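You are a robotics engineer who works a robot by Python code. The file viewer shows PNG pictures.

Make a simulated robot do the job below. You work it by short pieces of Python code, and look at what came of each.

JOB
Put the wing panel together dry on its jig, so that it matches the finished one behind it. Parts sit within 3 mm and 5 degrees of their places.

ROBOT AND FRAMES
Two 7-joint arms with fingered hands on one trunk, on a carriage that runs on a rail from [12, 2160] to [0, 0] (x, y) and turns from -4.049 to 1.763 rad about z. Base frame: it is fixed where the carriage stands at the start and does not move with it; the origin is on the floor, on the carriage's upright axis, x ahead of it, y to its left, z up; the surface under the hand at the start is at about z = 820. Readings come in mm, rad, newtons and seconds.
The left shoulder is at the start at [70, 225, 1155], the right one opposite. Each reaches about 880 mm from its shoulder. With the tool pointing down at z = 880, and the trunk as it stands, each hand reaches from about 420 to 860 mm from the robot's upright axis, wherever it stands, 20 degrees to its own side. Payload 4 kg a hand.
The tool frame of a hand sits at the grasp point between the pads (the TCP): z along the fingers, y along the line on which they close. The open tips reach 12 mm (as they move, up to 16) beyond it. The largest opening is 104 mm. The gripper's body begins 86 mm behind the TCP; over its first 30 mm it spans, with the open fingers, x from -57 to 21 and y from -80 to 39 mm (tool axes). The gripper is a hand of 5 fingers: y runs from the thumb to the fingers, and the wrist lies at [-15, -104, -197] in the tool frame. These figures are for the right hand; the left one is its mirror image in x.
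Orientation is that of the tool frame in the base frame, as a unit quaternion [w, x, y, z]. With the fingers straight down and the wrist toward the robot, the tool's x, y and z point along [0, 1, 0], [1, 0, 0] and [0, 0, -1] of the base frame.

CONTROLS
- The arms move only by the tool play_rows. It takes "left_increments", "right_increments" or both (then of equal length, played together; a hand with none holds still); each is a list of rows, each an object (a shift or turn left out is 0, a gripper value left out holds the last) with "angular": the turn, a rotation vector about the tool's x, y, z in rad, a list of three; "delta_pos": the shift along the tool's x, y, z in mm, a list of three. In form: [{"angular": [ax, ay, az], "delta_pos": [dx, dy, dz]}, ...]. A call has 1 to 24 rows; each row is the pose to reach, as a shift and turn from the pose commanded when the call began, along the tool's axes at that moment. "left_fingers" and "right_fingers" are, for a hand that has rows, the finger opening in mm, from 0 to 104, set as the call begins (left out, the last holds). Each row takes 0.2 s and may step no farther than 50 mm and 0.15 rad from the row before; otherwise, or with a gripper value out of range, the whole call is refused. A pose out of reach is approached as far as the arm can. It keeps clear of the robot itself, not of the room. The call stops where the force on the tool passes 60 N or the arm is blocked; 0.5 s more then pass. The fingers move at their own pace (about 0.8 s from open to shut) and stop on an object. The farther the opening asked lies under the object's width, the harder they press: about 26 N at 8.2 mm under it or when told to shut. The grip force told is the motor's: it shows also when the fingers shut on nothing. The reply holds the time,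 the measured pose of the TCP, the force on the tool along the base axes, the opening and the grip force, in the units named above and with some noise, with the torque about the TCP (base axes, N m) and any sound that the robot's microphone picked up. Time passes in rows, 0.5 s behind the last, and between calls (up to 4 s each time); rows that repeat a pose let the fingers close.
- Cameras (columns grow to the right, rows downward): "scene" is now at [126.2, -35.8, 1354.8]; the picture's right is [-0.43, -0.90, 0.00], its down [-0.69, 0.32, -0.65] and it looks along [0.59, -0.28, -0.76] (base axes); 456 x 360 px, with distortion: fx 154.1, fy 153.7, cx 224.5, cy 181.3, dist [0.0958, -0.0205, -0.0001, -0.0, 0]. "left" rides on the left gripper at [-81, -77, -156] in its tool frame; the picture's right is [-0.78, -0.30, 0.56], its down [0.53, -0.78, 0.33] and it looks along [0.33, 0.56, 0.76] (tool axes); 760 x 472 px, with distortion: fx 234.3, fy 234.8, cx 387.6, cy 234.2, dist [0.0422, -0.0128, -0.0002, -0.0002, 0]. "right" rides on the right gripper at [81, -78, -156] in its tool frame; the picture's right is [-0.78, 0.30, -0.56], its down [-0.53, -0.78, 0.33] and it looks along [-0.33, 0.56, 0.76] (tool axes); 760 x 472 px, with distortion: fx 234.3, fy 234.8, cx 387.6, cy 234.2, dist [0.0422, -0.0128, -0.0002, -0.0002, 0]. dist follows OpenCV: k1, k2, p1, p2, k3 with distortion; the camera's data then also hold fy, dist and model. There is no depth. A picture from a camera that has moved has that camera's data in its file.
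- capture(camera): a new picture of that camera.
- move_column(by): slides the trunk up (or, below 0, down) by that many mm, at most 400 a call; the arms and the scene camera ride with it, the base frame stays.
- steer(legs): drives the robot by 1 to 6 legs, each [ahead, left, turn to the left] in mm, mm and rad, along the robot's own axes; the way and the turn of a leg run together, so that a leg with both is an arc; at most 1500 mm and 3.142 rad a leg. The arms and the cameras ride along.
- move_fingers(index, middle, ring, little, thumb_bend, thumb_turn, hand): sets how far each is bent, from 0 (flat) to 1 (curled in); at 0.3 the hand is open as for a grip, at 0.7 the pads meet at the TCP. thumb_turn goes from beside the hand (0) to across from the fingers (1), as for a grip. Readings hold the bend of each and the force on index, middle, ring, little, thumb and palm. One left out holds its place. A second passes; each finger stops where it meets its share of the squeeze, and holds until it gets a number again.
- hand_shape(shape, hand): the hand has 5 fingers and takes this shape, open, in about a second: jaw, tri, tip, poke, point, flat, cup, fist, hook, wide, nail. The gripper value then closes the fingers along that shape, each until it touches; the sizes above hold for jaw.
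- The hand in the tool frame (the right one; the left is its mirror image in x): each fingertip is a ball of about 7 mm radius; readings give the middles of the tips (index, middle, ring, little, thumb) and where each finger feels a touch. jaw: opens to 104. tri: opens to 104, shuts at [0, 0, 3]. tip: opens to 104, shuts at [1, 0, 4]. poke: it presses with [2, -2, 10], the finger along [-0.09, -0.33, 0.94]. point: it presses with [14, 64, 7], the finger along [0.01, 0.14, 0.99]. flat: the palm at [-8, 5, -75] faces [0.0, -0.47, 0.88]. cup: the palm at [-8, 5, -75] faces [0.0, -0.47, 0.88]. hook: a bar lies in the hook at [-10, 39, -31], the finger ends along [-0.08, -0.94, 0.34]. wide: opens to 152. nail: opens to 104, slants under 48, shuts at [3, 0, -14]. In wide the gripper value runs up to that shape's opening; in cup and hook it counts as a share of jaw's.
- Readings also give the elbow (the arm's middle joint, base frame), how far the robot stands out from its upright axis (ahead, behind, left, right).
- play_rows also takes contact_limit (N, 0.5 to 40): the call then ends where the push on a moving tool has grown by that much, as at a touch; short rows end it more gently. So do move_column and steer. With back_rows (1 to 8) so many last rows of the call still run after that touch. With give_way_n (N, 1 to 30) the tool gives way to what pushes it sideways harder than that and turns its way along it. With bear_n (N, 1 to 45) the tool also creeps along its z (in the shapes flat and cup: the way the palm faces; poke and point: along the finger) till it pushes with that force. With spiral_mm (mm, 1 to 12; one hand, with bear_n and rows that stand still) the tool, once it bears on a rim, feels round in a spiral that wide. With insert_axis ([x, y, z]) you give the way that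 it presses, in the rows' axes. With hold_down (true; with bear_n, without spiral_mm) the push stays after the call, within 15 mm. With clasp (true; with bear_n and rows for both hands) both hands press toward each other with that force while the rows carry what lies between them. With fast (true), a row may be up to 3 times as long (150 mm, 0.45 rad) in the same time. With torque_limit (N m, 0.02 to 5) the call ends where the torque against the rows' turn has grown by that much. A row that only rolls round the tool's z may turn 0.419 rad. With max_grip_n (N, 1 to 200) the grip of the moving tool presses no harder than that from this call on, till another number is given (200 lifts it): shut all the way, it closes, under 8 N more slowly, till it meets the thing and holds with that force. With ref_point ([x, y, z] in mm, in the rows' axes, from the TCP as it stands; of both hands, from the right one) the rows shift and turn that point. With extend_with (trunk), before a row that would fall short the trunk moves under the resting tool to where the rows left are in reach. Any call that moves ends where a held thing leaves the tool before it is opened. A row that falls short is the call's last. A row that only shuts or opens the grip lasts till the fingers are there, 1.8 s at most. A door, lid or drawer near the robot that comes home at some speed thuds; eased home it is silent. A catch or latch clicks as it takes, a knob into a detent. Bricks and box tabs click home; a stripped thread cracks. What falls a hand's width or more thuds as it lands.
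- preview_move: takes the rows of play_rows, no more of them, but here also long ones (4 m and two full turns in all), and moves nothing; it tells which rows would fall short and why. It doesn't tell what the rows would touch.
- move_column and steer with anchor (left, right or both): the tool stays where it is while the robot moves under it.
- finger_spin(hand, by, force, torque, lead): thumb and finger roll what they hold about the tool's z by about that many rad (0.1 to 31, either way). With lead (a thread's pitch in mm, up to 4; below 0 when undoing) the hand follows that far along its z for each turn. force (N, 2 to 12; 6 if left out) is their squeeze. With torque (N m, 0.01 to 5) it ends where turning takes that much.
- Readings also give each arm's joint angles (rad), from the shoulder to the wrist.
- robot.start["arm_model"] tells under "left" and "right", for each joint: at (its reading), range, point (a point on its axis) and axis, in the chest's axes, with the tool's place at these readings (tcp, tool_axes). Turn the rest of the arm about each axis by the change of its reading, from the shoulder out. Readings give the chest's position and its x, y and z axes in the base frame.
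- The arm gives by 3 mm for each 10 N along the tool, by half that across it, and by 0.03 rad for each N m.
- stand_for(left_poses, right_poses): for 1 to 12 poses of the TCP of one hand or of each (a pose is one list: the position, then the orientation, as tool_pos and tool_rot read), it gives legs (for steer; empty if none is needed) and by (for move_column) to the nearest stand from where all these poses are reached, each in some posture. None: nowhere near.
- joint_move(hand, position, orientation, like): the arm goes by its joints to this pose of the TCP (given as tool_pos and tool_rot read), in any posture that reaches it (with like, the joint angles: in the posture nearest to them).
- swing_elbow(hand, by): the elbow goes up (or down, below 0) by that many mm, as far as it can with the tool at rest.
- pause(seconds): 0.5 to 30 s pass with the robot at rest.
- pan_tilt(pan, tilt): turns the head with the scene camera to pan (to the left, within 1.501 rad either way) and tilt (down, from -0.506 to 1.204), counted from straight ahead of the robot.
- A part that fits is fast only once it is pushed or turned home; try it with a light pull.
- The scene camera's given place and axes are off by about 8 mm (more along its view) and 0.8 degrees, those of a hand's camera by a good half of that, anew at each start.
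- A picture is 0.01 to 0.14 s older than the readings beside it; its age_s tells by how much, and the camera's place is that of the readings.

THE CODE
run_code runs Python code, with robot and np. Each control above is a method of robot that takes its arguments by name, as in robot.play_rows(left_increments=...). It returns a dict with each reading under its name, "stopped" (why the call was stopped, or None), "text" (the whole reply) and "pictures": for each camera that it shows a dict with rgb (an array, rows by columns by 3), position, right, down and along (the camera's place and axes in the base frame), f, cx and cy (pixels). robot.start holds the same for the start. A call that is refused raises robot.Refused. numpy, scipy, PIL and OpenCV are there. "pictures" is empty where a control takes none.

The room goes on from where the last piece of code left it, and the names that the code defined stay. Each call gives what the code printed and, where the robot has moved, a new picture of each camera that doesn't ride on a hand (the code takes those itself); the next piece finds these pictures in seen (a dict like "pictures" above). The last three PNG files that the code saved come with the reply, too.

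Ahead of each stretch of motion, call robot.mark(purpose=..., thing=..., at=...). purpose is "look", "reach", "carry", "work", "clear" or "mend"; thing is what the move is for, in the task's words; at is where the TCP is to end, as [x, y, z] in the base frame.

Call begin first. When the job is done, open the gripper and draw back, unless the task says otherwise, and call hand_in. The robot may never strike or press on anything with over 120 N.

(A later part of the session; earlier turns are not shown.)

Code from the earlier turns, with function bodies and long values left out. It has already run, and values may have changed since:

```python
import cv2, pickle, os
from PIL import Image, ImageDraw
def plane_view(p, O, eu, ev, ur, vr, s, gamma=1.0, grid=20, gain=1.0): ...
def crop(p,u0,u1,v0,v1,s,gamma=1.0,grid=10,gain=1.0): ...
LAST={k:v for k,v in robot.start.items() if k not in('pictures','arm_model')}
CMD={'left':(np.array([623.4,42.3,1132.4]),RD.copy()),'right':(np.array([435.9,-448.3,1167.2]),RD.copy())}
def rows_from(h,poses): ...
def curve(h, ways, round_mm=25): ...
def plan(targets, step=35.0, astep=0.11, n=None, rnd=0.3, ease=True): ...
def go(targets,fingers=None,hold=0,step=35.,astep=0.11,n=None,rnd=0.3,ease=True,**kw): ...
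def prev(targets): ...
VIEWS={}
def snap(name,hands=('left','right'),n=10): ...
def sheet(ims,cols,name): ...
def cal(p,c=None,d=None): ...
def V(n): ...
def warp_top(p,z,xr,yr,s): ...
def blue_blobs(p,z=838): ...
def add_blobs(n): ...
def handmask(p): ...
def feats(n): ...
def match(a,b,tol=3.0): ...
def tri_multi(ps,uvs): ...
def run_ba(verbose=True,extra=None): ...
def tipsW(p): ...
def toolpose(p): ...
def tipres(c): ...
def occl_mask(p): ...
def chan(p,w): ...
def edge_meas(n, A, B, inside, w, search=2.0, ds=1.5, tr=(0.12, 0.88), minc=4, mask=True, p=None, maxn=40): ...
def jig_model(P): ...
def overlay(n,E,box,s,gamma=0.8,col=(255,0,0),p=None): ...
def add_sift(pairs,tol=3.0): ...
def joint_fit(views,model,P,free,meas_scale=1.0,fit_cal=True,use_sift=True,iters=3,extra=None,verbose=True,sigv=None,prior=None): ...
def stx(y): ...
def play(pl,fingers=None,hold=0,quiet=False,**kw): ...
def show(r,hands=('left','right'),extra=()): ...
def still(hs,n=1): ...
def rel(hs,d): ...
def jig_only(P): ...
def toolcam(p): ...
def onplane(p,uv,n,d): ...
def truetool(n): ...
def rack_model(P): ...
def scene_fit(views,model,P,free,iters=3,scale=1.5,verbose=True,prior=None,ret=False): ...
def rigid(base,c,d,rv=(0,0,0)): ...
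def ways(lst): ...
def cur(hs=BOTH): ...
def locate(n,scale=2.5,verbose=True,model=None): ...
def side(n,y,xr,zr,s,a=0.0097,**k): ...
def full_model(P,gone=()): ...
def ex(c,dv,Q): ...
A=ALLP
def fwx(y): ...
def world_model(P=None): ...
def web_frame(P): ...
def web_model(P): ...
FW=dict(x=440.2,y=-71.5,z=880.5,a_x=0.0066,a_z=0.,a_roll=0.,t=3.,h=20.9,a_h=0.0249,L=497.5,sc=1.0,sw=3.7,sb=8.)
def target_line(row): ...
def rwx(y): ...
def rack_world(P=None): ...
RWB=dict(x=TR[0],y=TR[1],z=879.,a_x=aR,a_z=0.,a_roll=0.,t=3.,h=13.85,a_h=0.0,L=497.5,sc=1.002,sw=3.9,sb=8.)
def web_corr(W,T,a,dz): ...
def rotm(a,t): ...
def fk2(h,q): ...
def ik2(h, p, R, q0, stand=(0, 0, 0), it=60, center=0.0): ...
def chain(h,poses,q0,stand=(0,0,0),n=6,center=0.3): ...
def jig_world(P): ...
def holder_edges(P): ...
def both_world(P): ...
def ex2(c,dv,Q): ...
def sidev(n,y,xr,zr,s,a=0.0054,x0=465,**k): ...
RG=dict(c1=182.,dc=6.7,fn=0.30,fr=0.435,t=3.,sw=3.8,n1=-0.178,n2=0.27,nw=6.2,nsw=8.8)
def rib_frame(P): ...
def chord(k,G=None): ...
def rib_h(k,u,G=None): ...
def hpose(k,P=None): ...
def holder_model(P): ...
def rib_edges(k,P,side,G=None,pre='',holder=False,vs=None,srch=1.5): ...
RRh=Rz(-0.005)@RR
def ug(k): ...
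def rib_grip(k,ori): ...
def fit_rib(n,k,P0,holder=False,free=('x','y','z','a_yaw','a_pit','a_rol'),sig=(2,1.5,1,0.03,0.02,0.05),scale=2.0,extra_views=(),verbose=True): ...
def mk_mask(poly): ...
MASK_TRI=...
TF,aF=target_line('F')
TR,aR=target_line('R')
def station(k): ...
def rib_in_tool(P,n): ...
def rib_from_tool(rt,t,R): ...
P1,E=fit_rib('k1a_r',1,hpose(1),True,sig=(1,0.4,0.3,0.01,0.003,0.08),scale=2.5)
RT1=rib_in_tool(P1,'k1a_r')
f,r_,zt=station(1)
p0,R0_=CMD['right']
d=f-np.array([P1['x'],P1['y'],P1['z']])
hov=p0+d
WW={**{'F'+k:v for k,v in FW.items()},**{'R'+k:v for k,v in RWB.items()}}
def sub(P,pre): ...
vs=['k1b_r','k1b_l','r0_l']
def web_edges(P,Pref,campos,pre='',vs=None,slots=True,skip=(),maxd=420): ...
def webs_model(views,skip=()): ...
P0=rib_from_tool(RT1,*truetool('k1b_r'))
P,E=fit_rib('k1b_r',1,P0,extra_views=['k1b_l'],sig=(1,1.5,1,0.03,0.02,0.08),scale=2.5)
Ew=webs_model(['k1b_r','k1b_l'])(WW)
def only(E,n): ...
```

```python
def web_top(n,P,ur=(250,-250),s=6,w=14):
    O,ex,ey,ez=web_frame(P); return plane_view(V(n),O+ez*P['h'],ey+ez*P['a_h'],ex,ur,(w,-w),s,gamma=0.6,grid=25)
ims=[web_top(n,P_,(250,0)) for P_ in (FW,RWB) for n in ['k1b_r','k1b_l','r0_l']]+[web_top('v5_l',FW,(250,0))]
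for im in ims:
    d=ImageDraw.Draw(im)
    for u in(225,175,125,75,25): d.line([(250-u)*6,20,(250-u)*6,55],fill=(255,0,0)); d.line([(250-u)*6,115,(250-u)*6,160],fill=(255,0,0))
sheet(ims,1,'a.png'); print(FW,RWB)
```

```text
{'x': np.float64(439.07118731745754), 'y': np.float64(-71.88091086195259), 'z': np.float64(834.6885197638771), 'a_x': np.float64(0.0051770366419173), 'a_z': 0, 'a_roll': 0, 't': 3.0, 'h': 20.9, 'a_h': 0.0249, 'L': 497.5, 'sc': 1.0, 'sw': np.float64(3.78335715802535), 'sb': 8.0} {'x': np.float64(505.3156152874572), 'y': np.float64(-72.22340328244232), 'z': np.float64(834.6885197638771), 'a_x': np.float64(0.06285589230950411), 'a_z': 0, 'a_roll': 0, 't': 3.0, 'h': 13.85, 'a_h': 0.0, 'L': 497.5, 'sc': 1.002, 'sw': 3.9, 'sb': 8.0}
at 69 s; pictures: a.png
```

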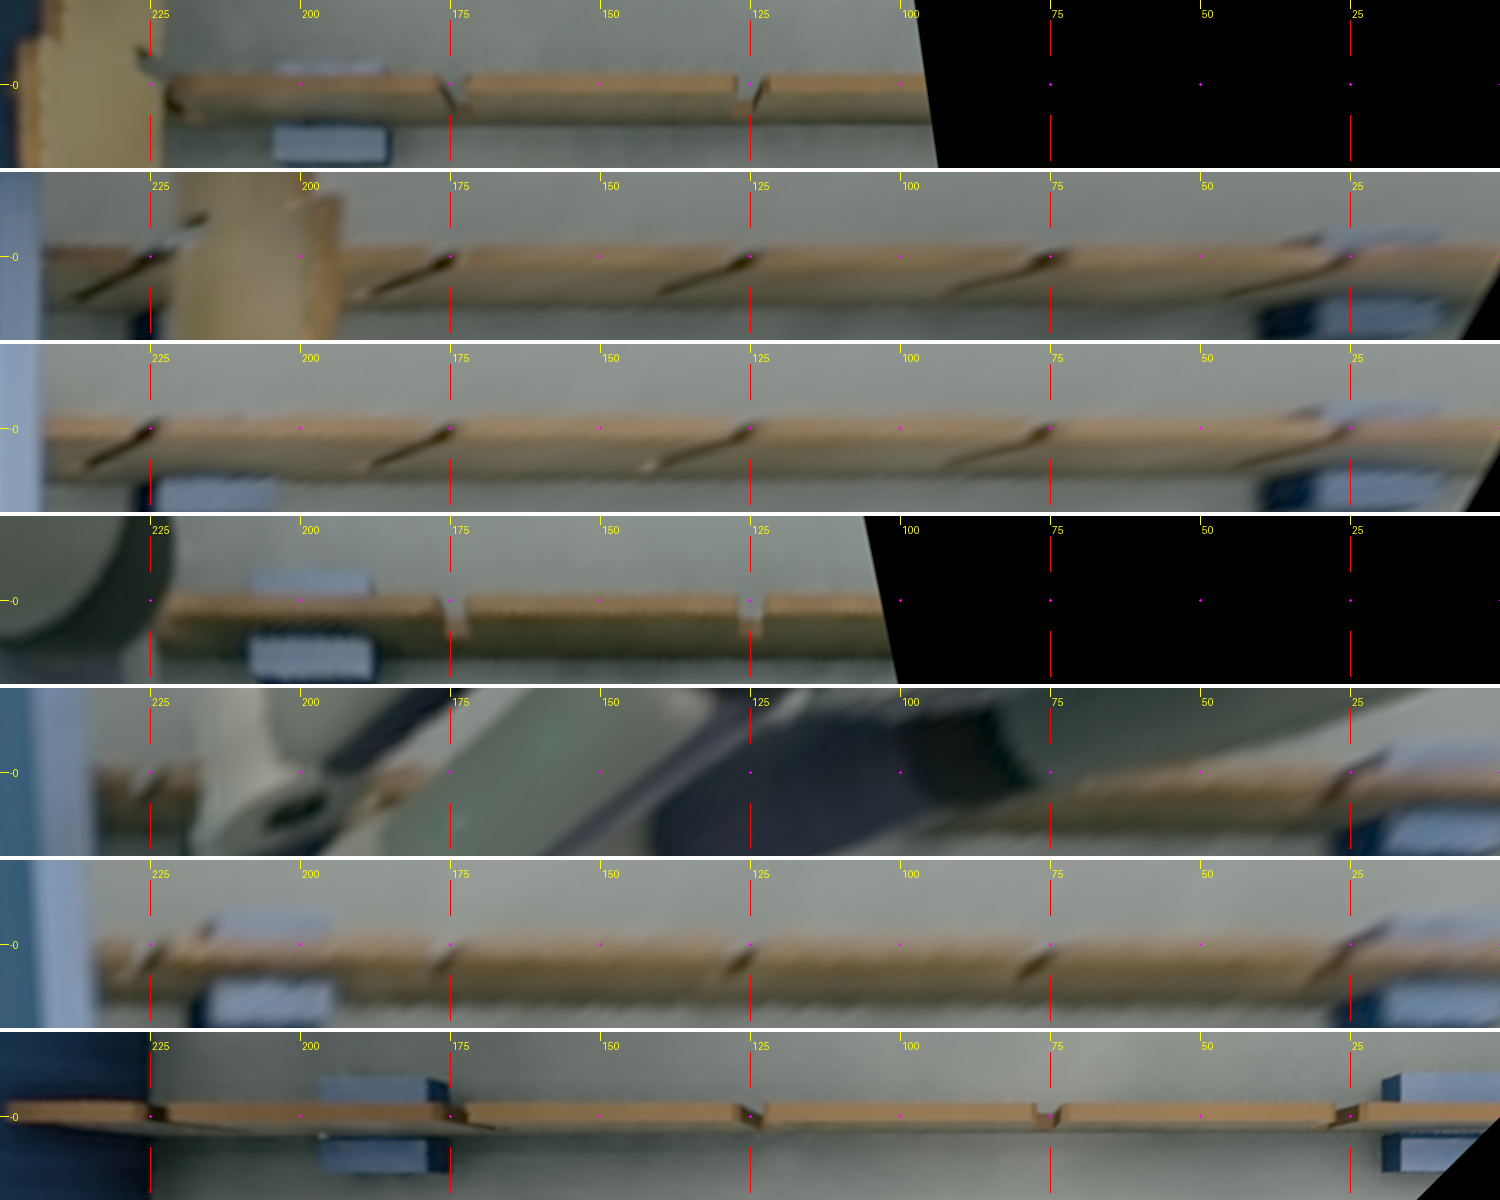

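```python
FW['y']-=0.2; FW['x']+=0.3; RWB['y']-=0.55; RWB['x']-=0.5
def rib_goal(k):
    f,r_,zt=station(k); d=r_-f; ur=np.linalg.norm(d); ex_=(ur-RG['fr']*chord(k))/2
    return dict(x=f[0]+np.clip(ex_,-0.5,0.5),y=f[1],z=f[2],a_yaw=d[1]/d[0],a_pit=0.,a_rol=0.),zt
def rib_move(P,G,z,h='right',gain=1.0):
    # the commanded pose that takes the rib from pose P to the goal G, with its bottom at z
    O,eu,en,ew=rib_frame(P); G=dict(G,z=z); O2,eu2,en2,ew2=rib_frame(G)
    Rw=np.array([eu2,en2,ew2]).T@np.array([eu,en,ew]); p,R=CMD[h]
    return O2+Rw@(p-O),Rw@R
G,zt=rib_goal(1); print(G,zt)
a=rib_move(P,G,zt+1.5); b=rib_move(P,G,G['z']-1.3); print(a[0]-CMD['right'][0])
robot.mark(purpose='carry',thing='rib 1',at=list(map(float,b[0])))
pl=plan({'right':[a]},n=2,ease=False)['right']+[(a[0]+(b[0]-a[0])*f_,b[1]) for f_ in np.linspace(0,1,8)[1:]]
r=play({'right':pl},hold=1,contact_limit=5)
snap('k1c'); VIEWS['k1c_r']['free']=MASK_TRI
for n in ['k1c_l','k1c_r']: locate(n)
P0=rib_from_tool(rib_in_tool(P,'k1b_r'),*truetool('k1c_r')); print(P0)
P2,E=fit_rib('k1c_r',1,P0,extra_views=['k1c_l'],sig=(1,1.5,1,0.03,0.02,0.08),scale=2)
sheet([overlay('k1c_r',only(E,'k1c_r'),(250,480,190,350),5,gamma=0.7),overlay('k1c_l',only(E,'k1c_l'),(400,590,90,190),6,gamma=0.7)],1,'a.png')
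```

```text
{'x': np.float64(440.06999881574416), 'y': np.float64(152.9160740064612), 'z': np.float64(834.6885197638771), 'a_yaw': np.float64(-0.008715897557463716), 'a_pit': 0.0, 'a_rol': 0.0} 861.1910197638771
[-1.05585458 -0.06613728 -2.59176271]
t 71.1 stopped: stopped in row 9 (right hand): the force on the tool changed by as much as was asked; the commanded pose now lies on the row's line, as far along as the tool got
  right [463.3, 153.3, 870.9] cmd [464.1 153.8 870.9] rot [-0.    -0.005  0.002] F [-0.6, -0.8, -0.1] T [0.01, 0.02, -0.01] gap 1.0 grip 7.6 ff [3.0, 3.6, 0.1, 0.1, 6.2, 0.0]
  * right_touch [[9.3, 1.7, 2.4], [-9.3, 1.0, 2.3], None, None, [-0.4, -1.3, 2.7]]
k1c left cam in tool [ -80.8  -78.  -155.3] cam-cmd [ -81.2  -79.9 -155.7] [0.6786 0.677  2.5084]
k1c right cam in tool [  79.7  -77.2 -155. ] cam-cmd [  81.   -77.9 -154.7] [ 0.6818 -0.6714 -2.5014]
k1c_l dv [-0.1 -0.6 -0.5] [-0.4 -1.  -0.7] tool [468.94 340.37 960.97] -cmd [-1.06  0.37  0.97] [-0.003  -0.0055  0.0018] edges 26 med 0.18
k1c_r dv [ 0.2 -1.2  0.1] [4.8 5.1 0. ] tool [464.71 154.5  870.28] -cmd [ 0.6   0.67 -0.62] [-0.0034 -0.0057  0.0008] edges 21 med 0.26
{'x': np.float64(440.5176232036459), 'y': np.float64(154.66887445846234), 'z': np.float64(840.6301928766181), 'a_yaw': np.float64(-0.004608369141455827), 'a_pit': np.float64(0.008217111083939039), 'a_rol': np.float64(0.005293718196011642)}
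{'x': (439.88, 0.09), 'y': (155.16, 0.07), 'z': (840.03, 0.12), 'a_yaw': (-0.0319, 0.0009), 'a_pit': (-0.0055, 0.0015), 'a_rol': (0.0183, 0.0037)}
at 71 s; pictures: scene, a.png
```

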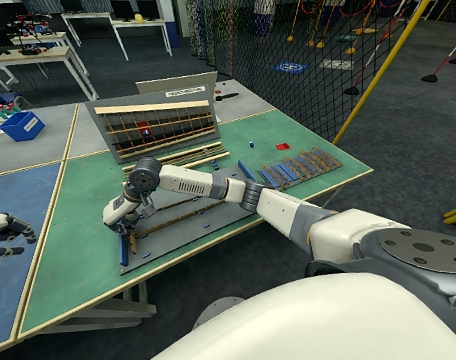

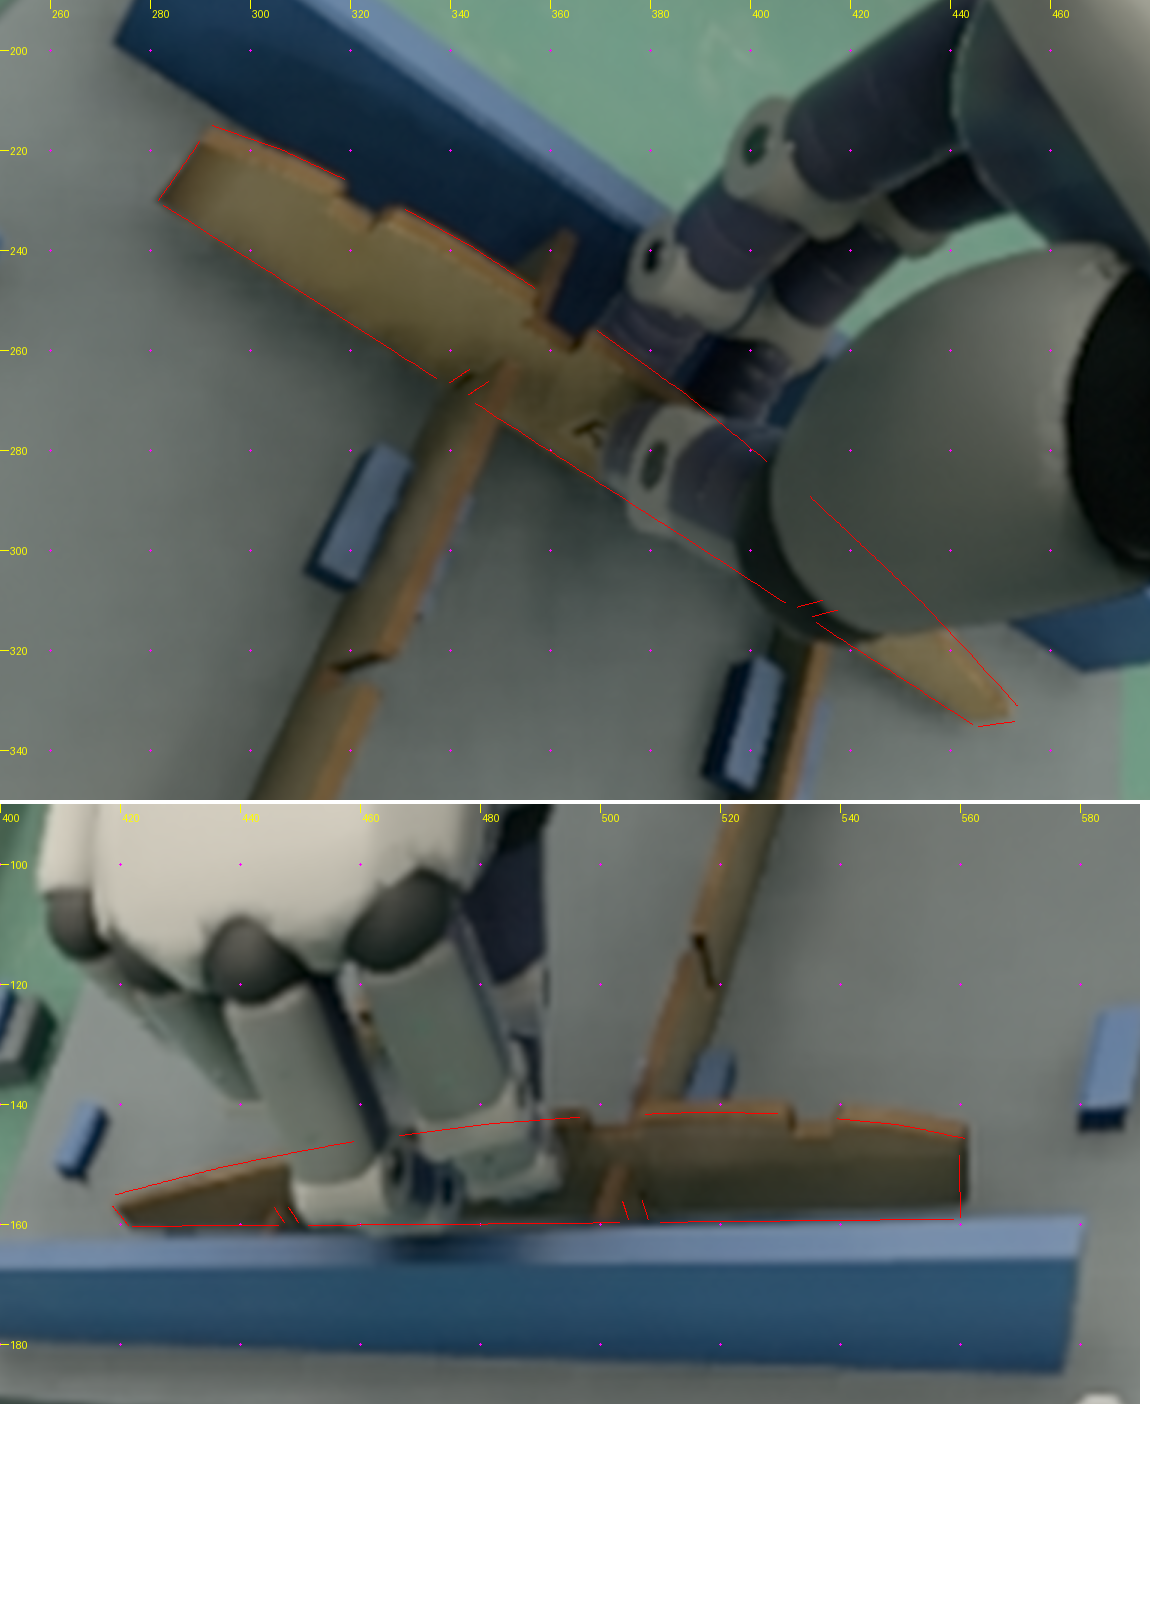

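```python
print(LAST['text'])
sheet([crop(VIEWS['k1b_l'],400,590,20,180,4,gamma=0.6),crop(VIEWS['k1c_l'],400,590,20,180,4,gamma=0.6),crop(VIEWS['k1b_l'],430,470,140,170,19,gamma=0.5),crop(VIEWS['k1c_l'],430,470,140,170,19,gamma=0.5)],2,'a.png')
overlay('k1c_r',only(jig_world(A),'k1c_r'),(0,560,130,472),2.8,gamma=0.7).save('b.png')
ims=[web_top(n,P_,(250,0)) for P_ in (FW,RWB) for n in ['k1c_r','k1b_l','k1c_l']]
for im in ims:
    d=ImageDraw.Draw(im)
    for u in(225,175,125,75,25): d.line([(250-u)*6,20,(250-u)*6,55],fill=(255,0,0)); d.line([(250-u)*6,115,(250-u)*6,160],fill=(255,0,0))
sheet(ims,1,'c.png')
```

```text
clock: 71.1
left_tool_pos: [469.0, 340.6, 960.9]
left_tool_rot: [0.003, 0.926, 0.377, 0.001]
left_ft_force: [0.0, 0.8, -0.2]
left_torque: [0.02, 0.0, 0.0]
left_finger_gap: 10.0
left_grip_force: 0.1
left_shape: tip
left_bend: [0.66, 0.93, 0.95, 0.96, 0.67, 1.0]
left_finger forces: [0.1, 0.0, 0.1, 0.0, 0.0, 0.0]
left_fingertips: [[-0.8, 12.0, 3.7], [8.1, -4.6, -47.6], [25.4, -7.2, -55.6], [36.8, -7.0, -61.2], [0.1, -11.4, 3.6]]
left_joint angles: [0.934, 1.473, -0.888, 1.995, 1.747, -1.019, -0.349]
left_elbow: [117.1, 563.7, 1135.2]
right_tool_pos: [463.3, 153.3, 870.9]
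right_tool_rot: [0.004, -0.007, 0.999, 0.047]
right_ft_force: [-0.6, -0.8, -0.1]
right_torque: [0.01, 0.02, -0.01]
right_finger_gap: 1.0
right_grip_force: 7.6
right_shape: tri
right_bend: [0.7, 0.7, 1.0, 1.0, 0.71, 1.0]
right_finger forces: [3.0, 3.6, 0.1, 0.1, 6.2, 0.0]
right_fingertips: [[8.4, 6.5, 4.1], [-9.4, 6.3, 3.8], [-25.0, -5.0, -64.9], [-36.9, -6.3, -71.2], [-0.2, -6.9, 1.8]]
right_touch: [[9.3, 1.7, 2.4], [-9.3, 1.0, 2.3], -, -, [-0.4, -1.3, 2.7]]
right_joint angles: [0.916, 0.101, -1.038, 1.581, 1.157, -1.25, -0.415]
right_elbow: [342.8, -244.7, 957.4]
right joints allow a turn about the tool's z of: [1.745, -1.571]
trunk travel left (down, up): [-650.0, 290.0]
robot x, y, heading: [-1.9, -2.9, -0.0]
stands out: [530.0, 228.0, 2381.0, 310.0]
chest position: [0.2, -0.7, 1154.6]
chest axes: [[1.0, 0.0, 0.0002], [0.0, 1.0, 0.0002], [-0.0002, -0.0002, 1.0]]
head pan, tilt: [-0.442, 0.864]
stopped in row 9 (right hand): the force on the tool changed by as much as was asked; the commanded pose now lies on the row's line, as far along as the tool got
at 71 s; pictures: a.png, b.png, c.png
```

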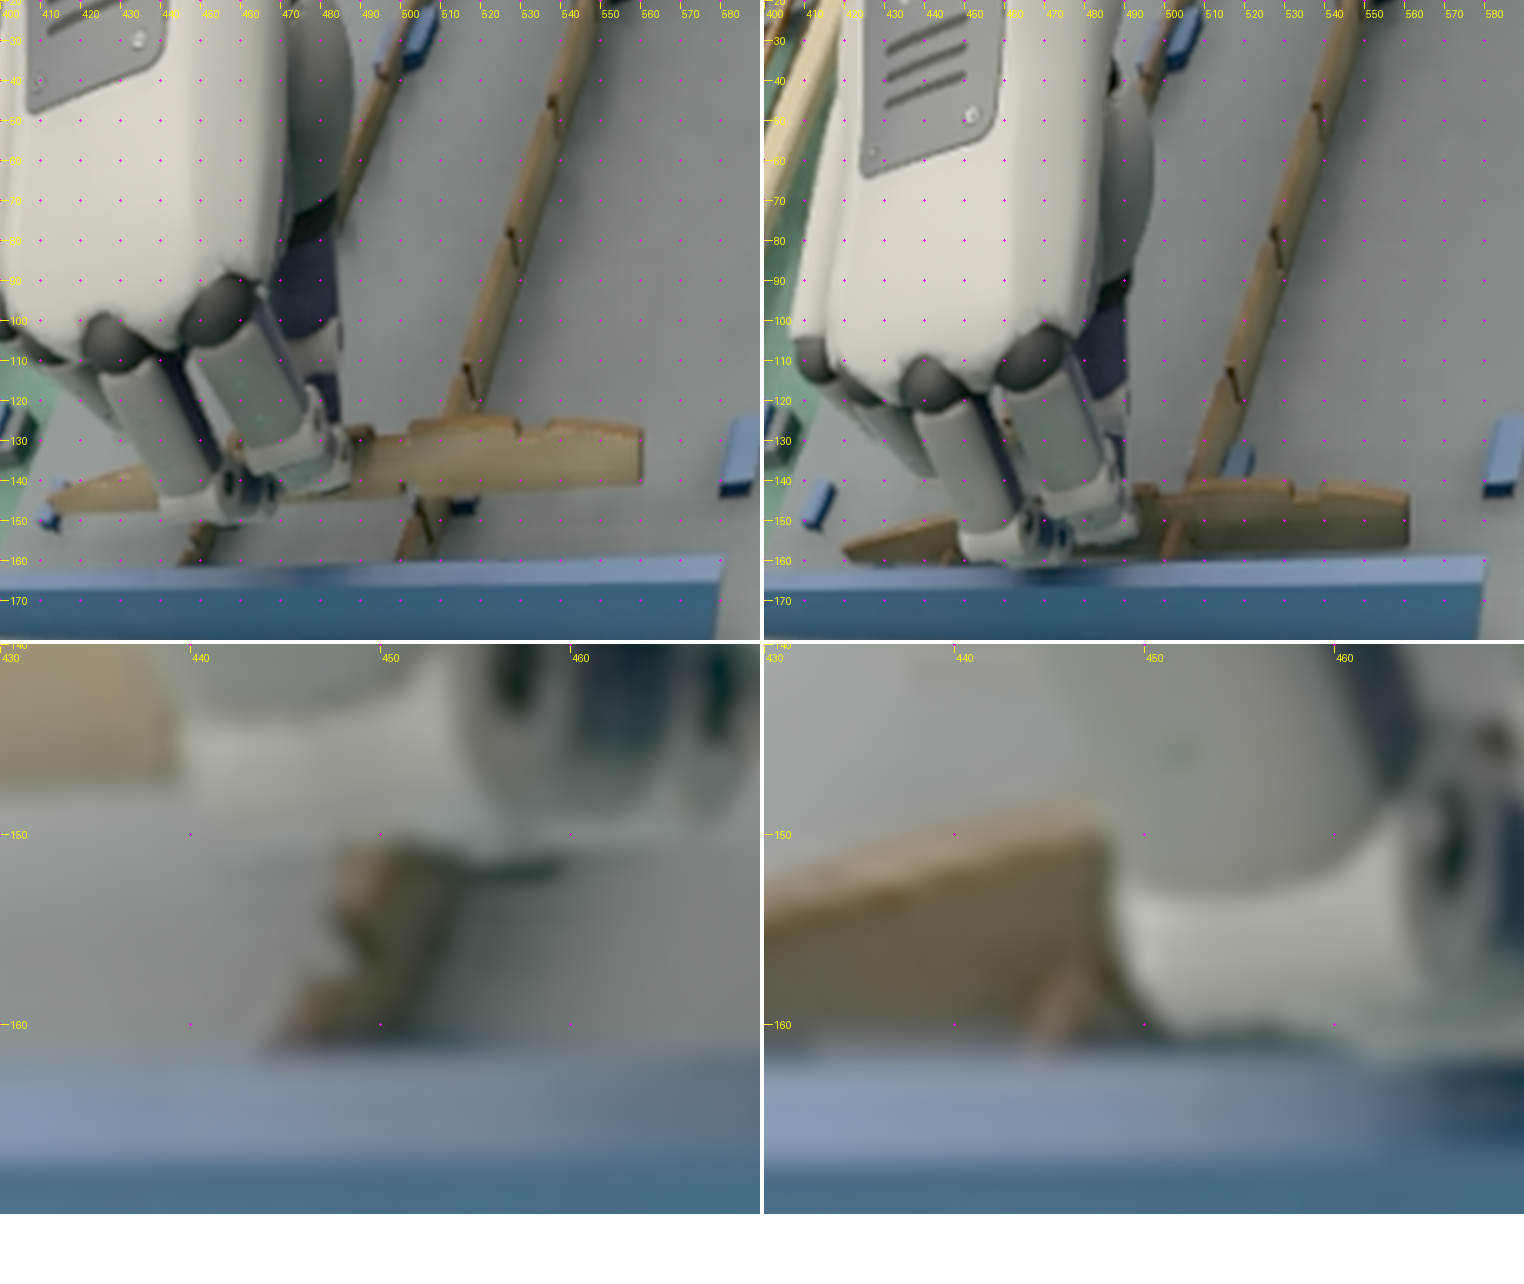

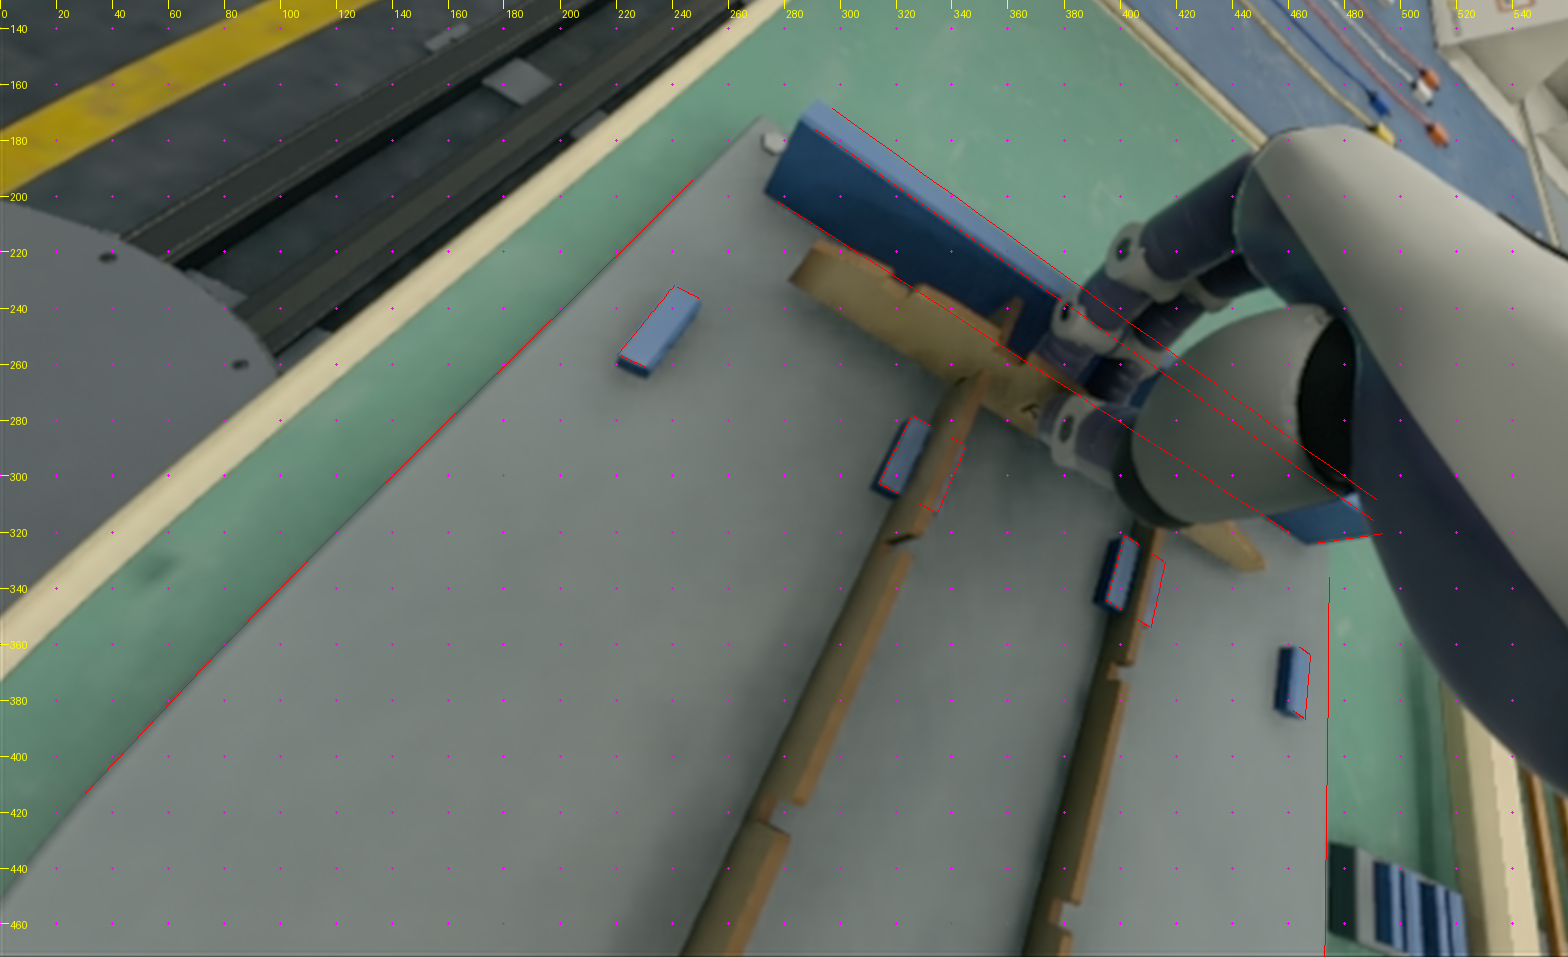

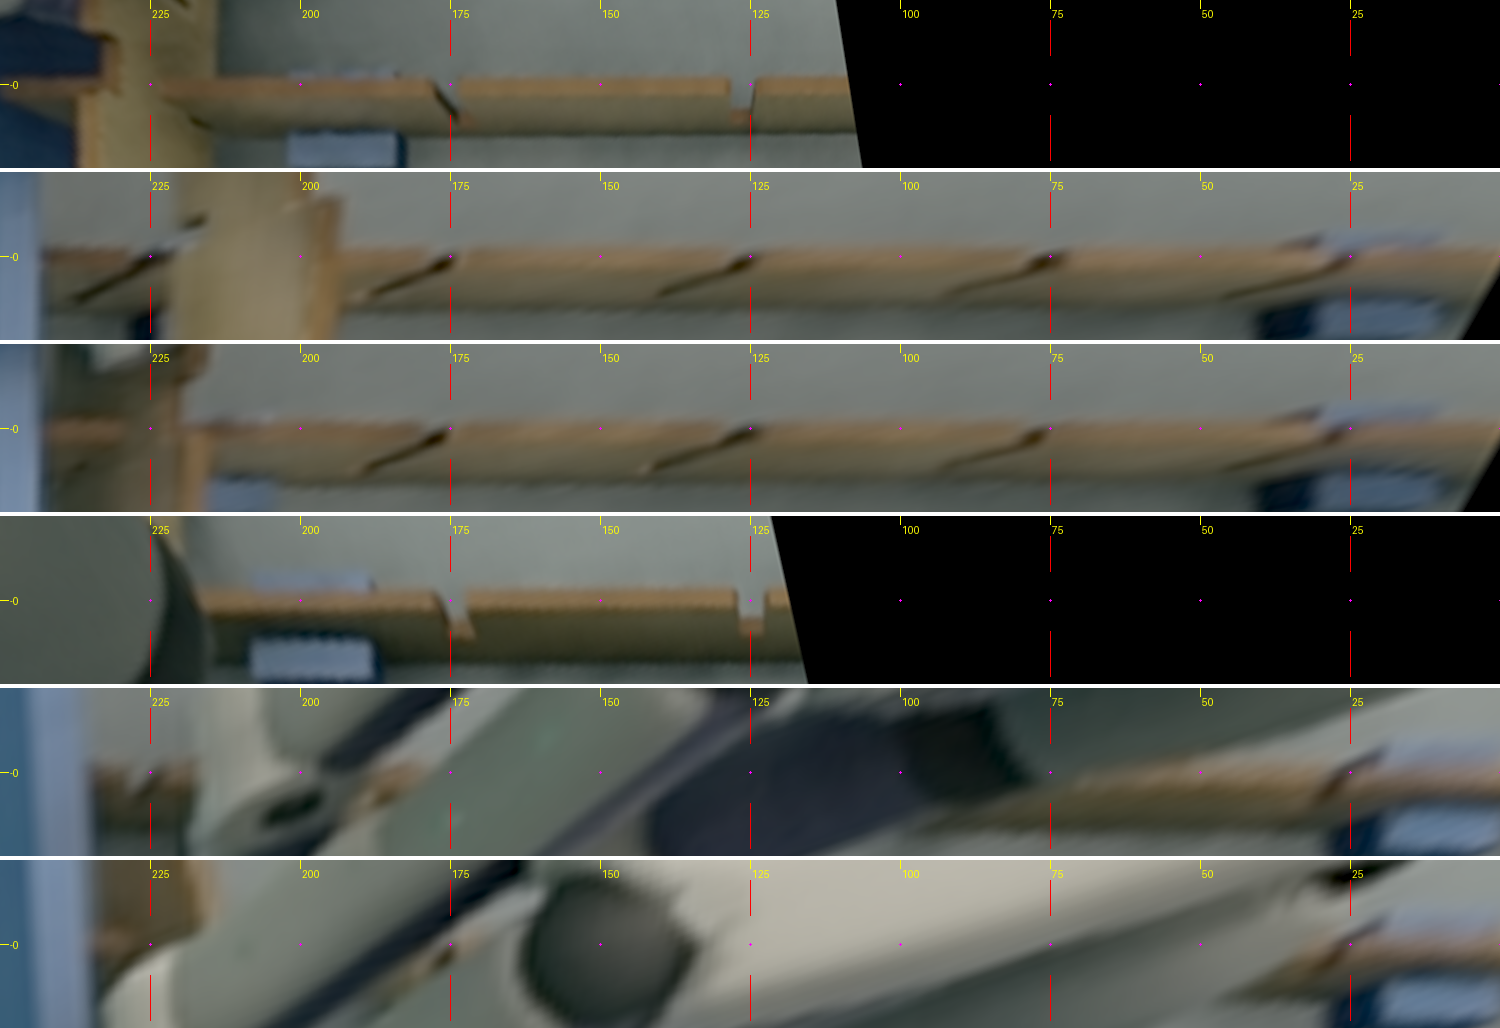

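```python
p,R=CMD['right']
pl=[(p+[0,-1.2,-0.5],R),(p+[0,-2.0,-1.5],R),(p+[0,-2.0,-3.5],R),(p+[0,-2.0,-5.5],R),(p+[0,-2.0,-7.3],R)]
r=play({'right':pl},hold=1,contact_limit=7)
snap('k1d'); VIEWS['k1d_r']['free']=MASK_TRI
LFIX=V('k1b_l')
def fixleft(n):
    p=VIEWS[n]
    for k in('position','right','down','along','dv'): p[k]=VIEWS['k1b_l'][k].copy()
fixleft('k1d_l'); locate('k1d_r')
P0=rib_from_tool(rib_in_tool(P,'k1b_r'),*truetool('k1d_r')); print(P0)
P2,E=fit_rib('k1d_r',1,P0,sig=(1,1.5,0.7,0.03,0.01,0.08),scale=2)
ims=[web_top(n,P_,(250,0)) for P_ in (FW,RWB) for n in ['k1d_r','k1d_l']]
for im in ims:
    d=ImageDraw.Draw(im)
    for u in(225,175,125,75,25): d.line([(250-u)*6,20,(250-u)*6,55],fill=(255,0,0)); d.line([(250-u)*6,115,(250-u)*6,160],fill=(255,0,0))
sheet(ims,1,'c.png')
overlay('k1d_r',only(E,'k1d_r'),(250,480,190,350),5,gamma=0.7).save('a.png')
```

```text
t 72.5 stopped: None
  right [466.1, 151.2, 865.9] cmd [464.1 151.8 863.6] rot [ 0.004 -0.007 -0.   ] F [-0.4, -3.1, 5.1] T [0.14, -0.04, 0.02] gap 1.0 grip 8.1 ff [2.6, 10.9, 0.0, 0.0, 7.1, 0.1]
  * right_touch [[9.2, 2.1, 3.0], [-8.5, 1.1, 3.6], None, None, [-0.1, -2.3, 3.6]]
k1d left cam in tool [ -80.5  -78.2 -155.3] cam-cmd [ -81.8  -79.7 -155.9] [0.6794 0.6767 2.5079]
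k1d right cam in tool [  80.9  -78.1 -155.9] cam-cmd [  80.   -79.2 -157.4] [ 0.683  -0.6765 -2.5011]
k1d_r dv [-0.4 -0.9 -0.6] [ 0.4  1.6 -1.1] tool [465.33 151.64 866.54] -cmd [ 1.21 -0.2   2.94] [ 0.0062 -0.0062  0.0009] edges 20 med 0.21
{'x': np.float64(441.14569106280106), 'y': np.float64(152.09015314001056), 'z': np.float64(836.8804435042136), 'a_yaw': np.float64(-0.004570624101842472), 'a_pit': np.float64(0.008623606177635202), 'a_rol': np.float64(-0.004352847981197659)}
{'x': (441.01, 0.09), 'y': (152.7, 0.42), 'z': (836.71, 0.76), 'a_yaw': (-0.0093, 0.0036), 'a_pit': (-0.0039, 0.0062), 'a_rol': (-0.0354, 0.005)}
at 72 s; pictures: scene, c.png, a.png
```

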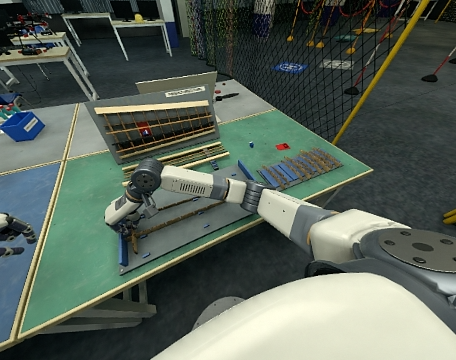

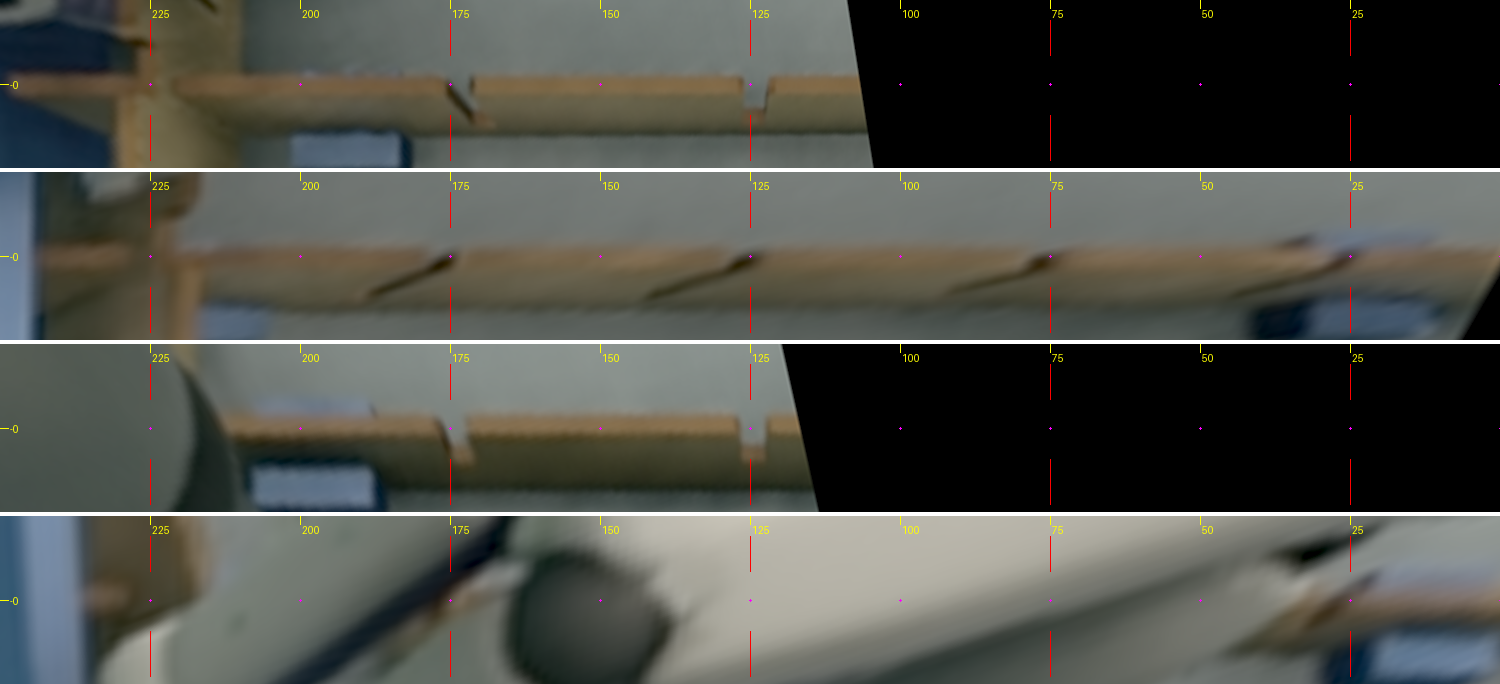

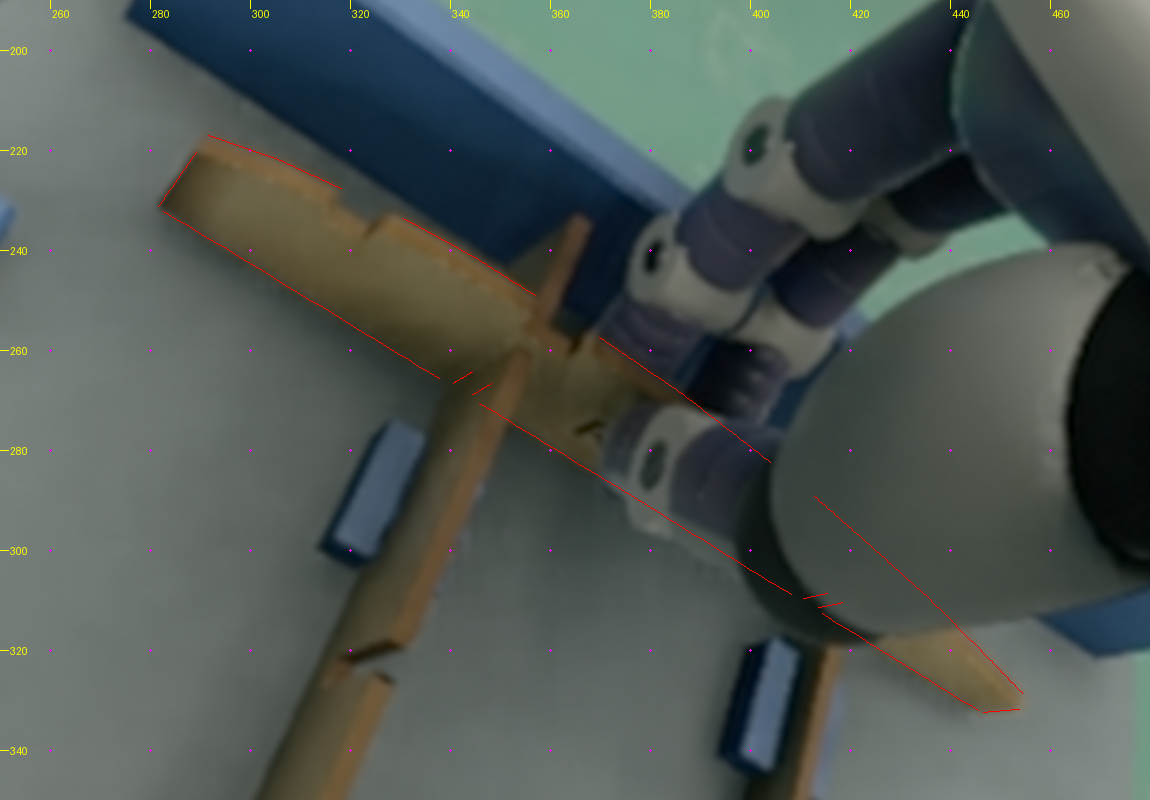

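```python
p,R=CMD['right']
robot.mark(purpose='clear',thing='rib 1',at=[464,140,915])
r=play({'right':[(p+[0,-0.5,2.0],R),(p+[0,-1.0,3],R),(p+[0,-1.3,4],R)]+[(p+[0,-1.3,z],R) for z in(9,18,30,42,50)]},fingers={'right':9})
snap('k1e'); VIEWS['k1e_r']['free']=MASK_TRI; fixleft('k1e_l'); locate('k1e_r')
G,_=rib_goal(1)
P2,E=fit_rib('k1e_r',1,G,extra_views=['k1e_l'],sig=(1,1.5,1.5,0.03,0.02,0.08),scale=2)
sheet([overlay('k1e_r',only(E,'k1e_r'),(240,470,200,360),6,gamma=0.7),overlay('k1e_l',only(E,'k1e_l'),(400,590,90,190),7,gamma=0.7)],1,'a.png')
```

```text
t 74.5 stopped: None
  right [464.9, 149.5, 915.7] cmd [464.1 150.5 913.6] rot [-0.002 -0.005  0.002] F [-0.2, 0.3, -0.6] T [-0.04, 0.01, 0.02] gap 10.3 grip 0.1 ff [0.0, 0.1, 0.1, 0.0, 0.0, 0.0]
k1e left cam in tool [ -80.7  -78.  -155.3] cam-cmd [ -80.9  -79.9 -155.6] [0.6783 0.6771 2.5084]
k1e right cam in tool [  82.6  -77.9 -154.1] cam-cmd [  82.4  -78.7 -156.1] [ 0.6778 -0.6686 -2.5001]
k1e_r dv [ 0.9 -0.3  0.2] [ 2.2  0.1 -2.9] tool [464.47 150.32 914.51] -cmd [ 0.36 -0.21  0.91] [-0.0007 -0.0059  0.001 ] edges 24 med 0.16
{'x': (440.18, 0.12), 'y': (152.95, 0.06), 'z': (834.92, 0.06), 'a_yaw': (-0.0128, 0.0007), 'a_pit': (0.0, 0.0012), 'a_rol': (-0.0432, 0.0026)}
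at 75 s; pictures: scene, a.png
```

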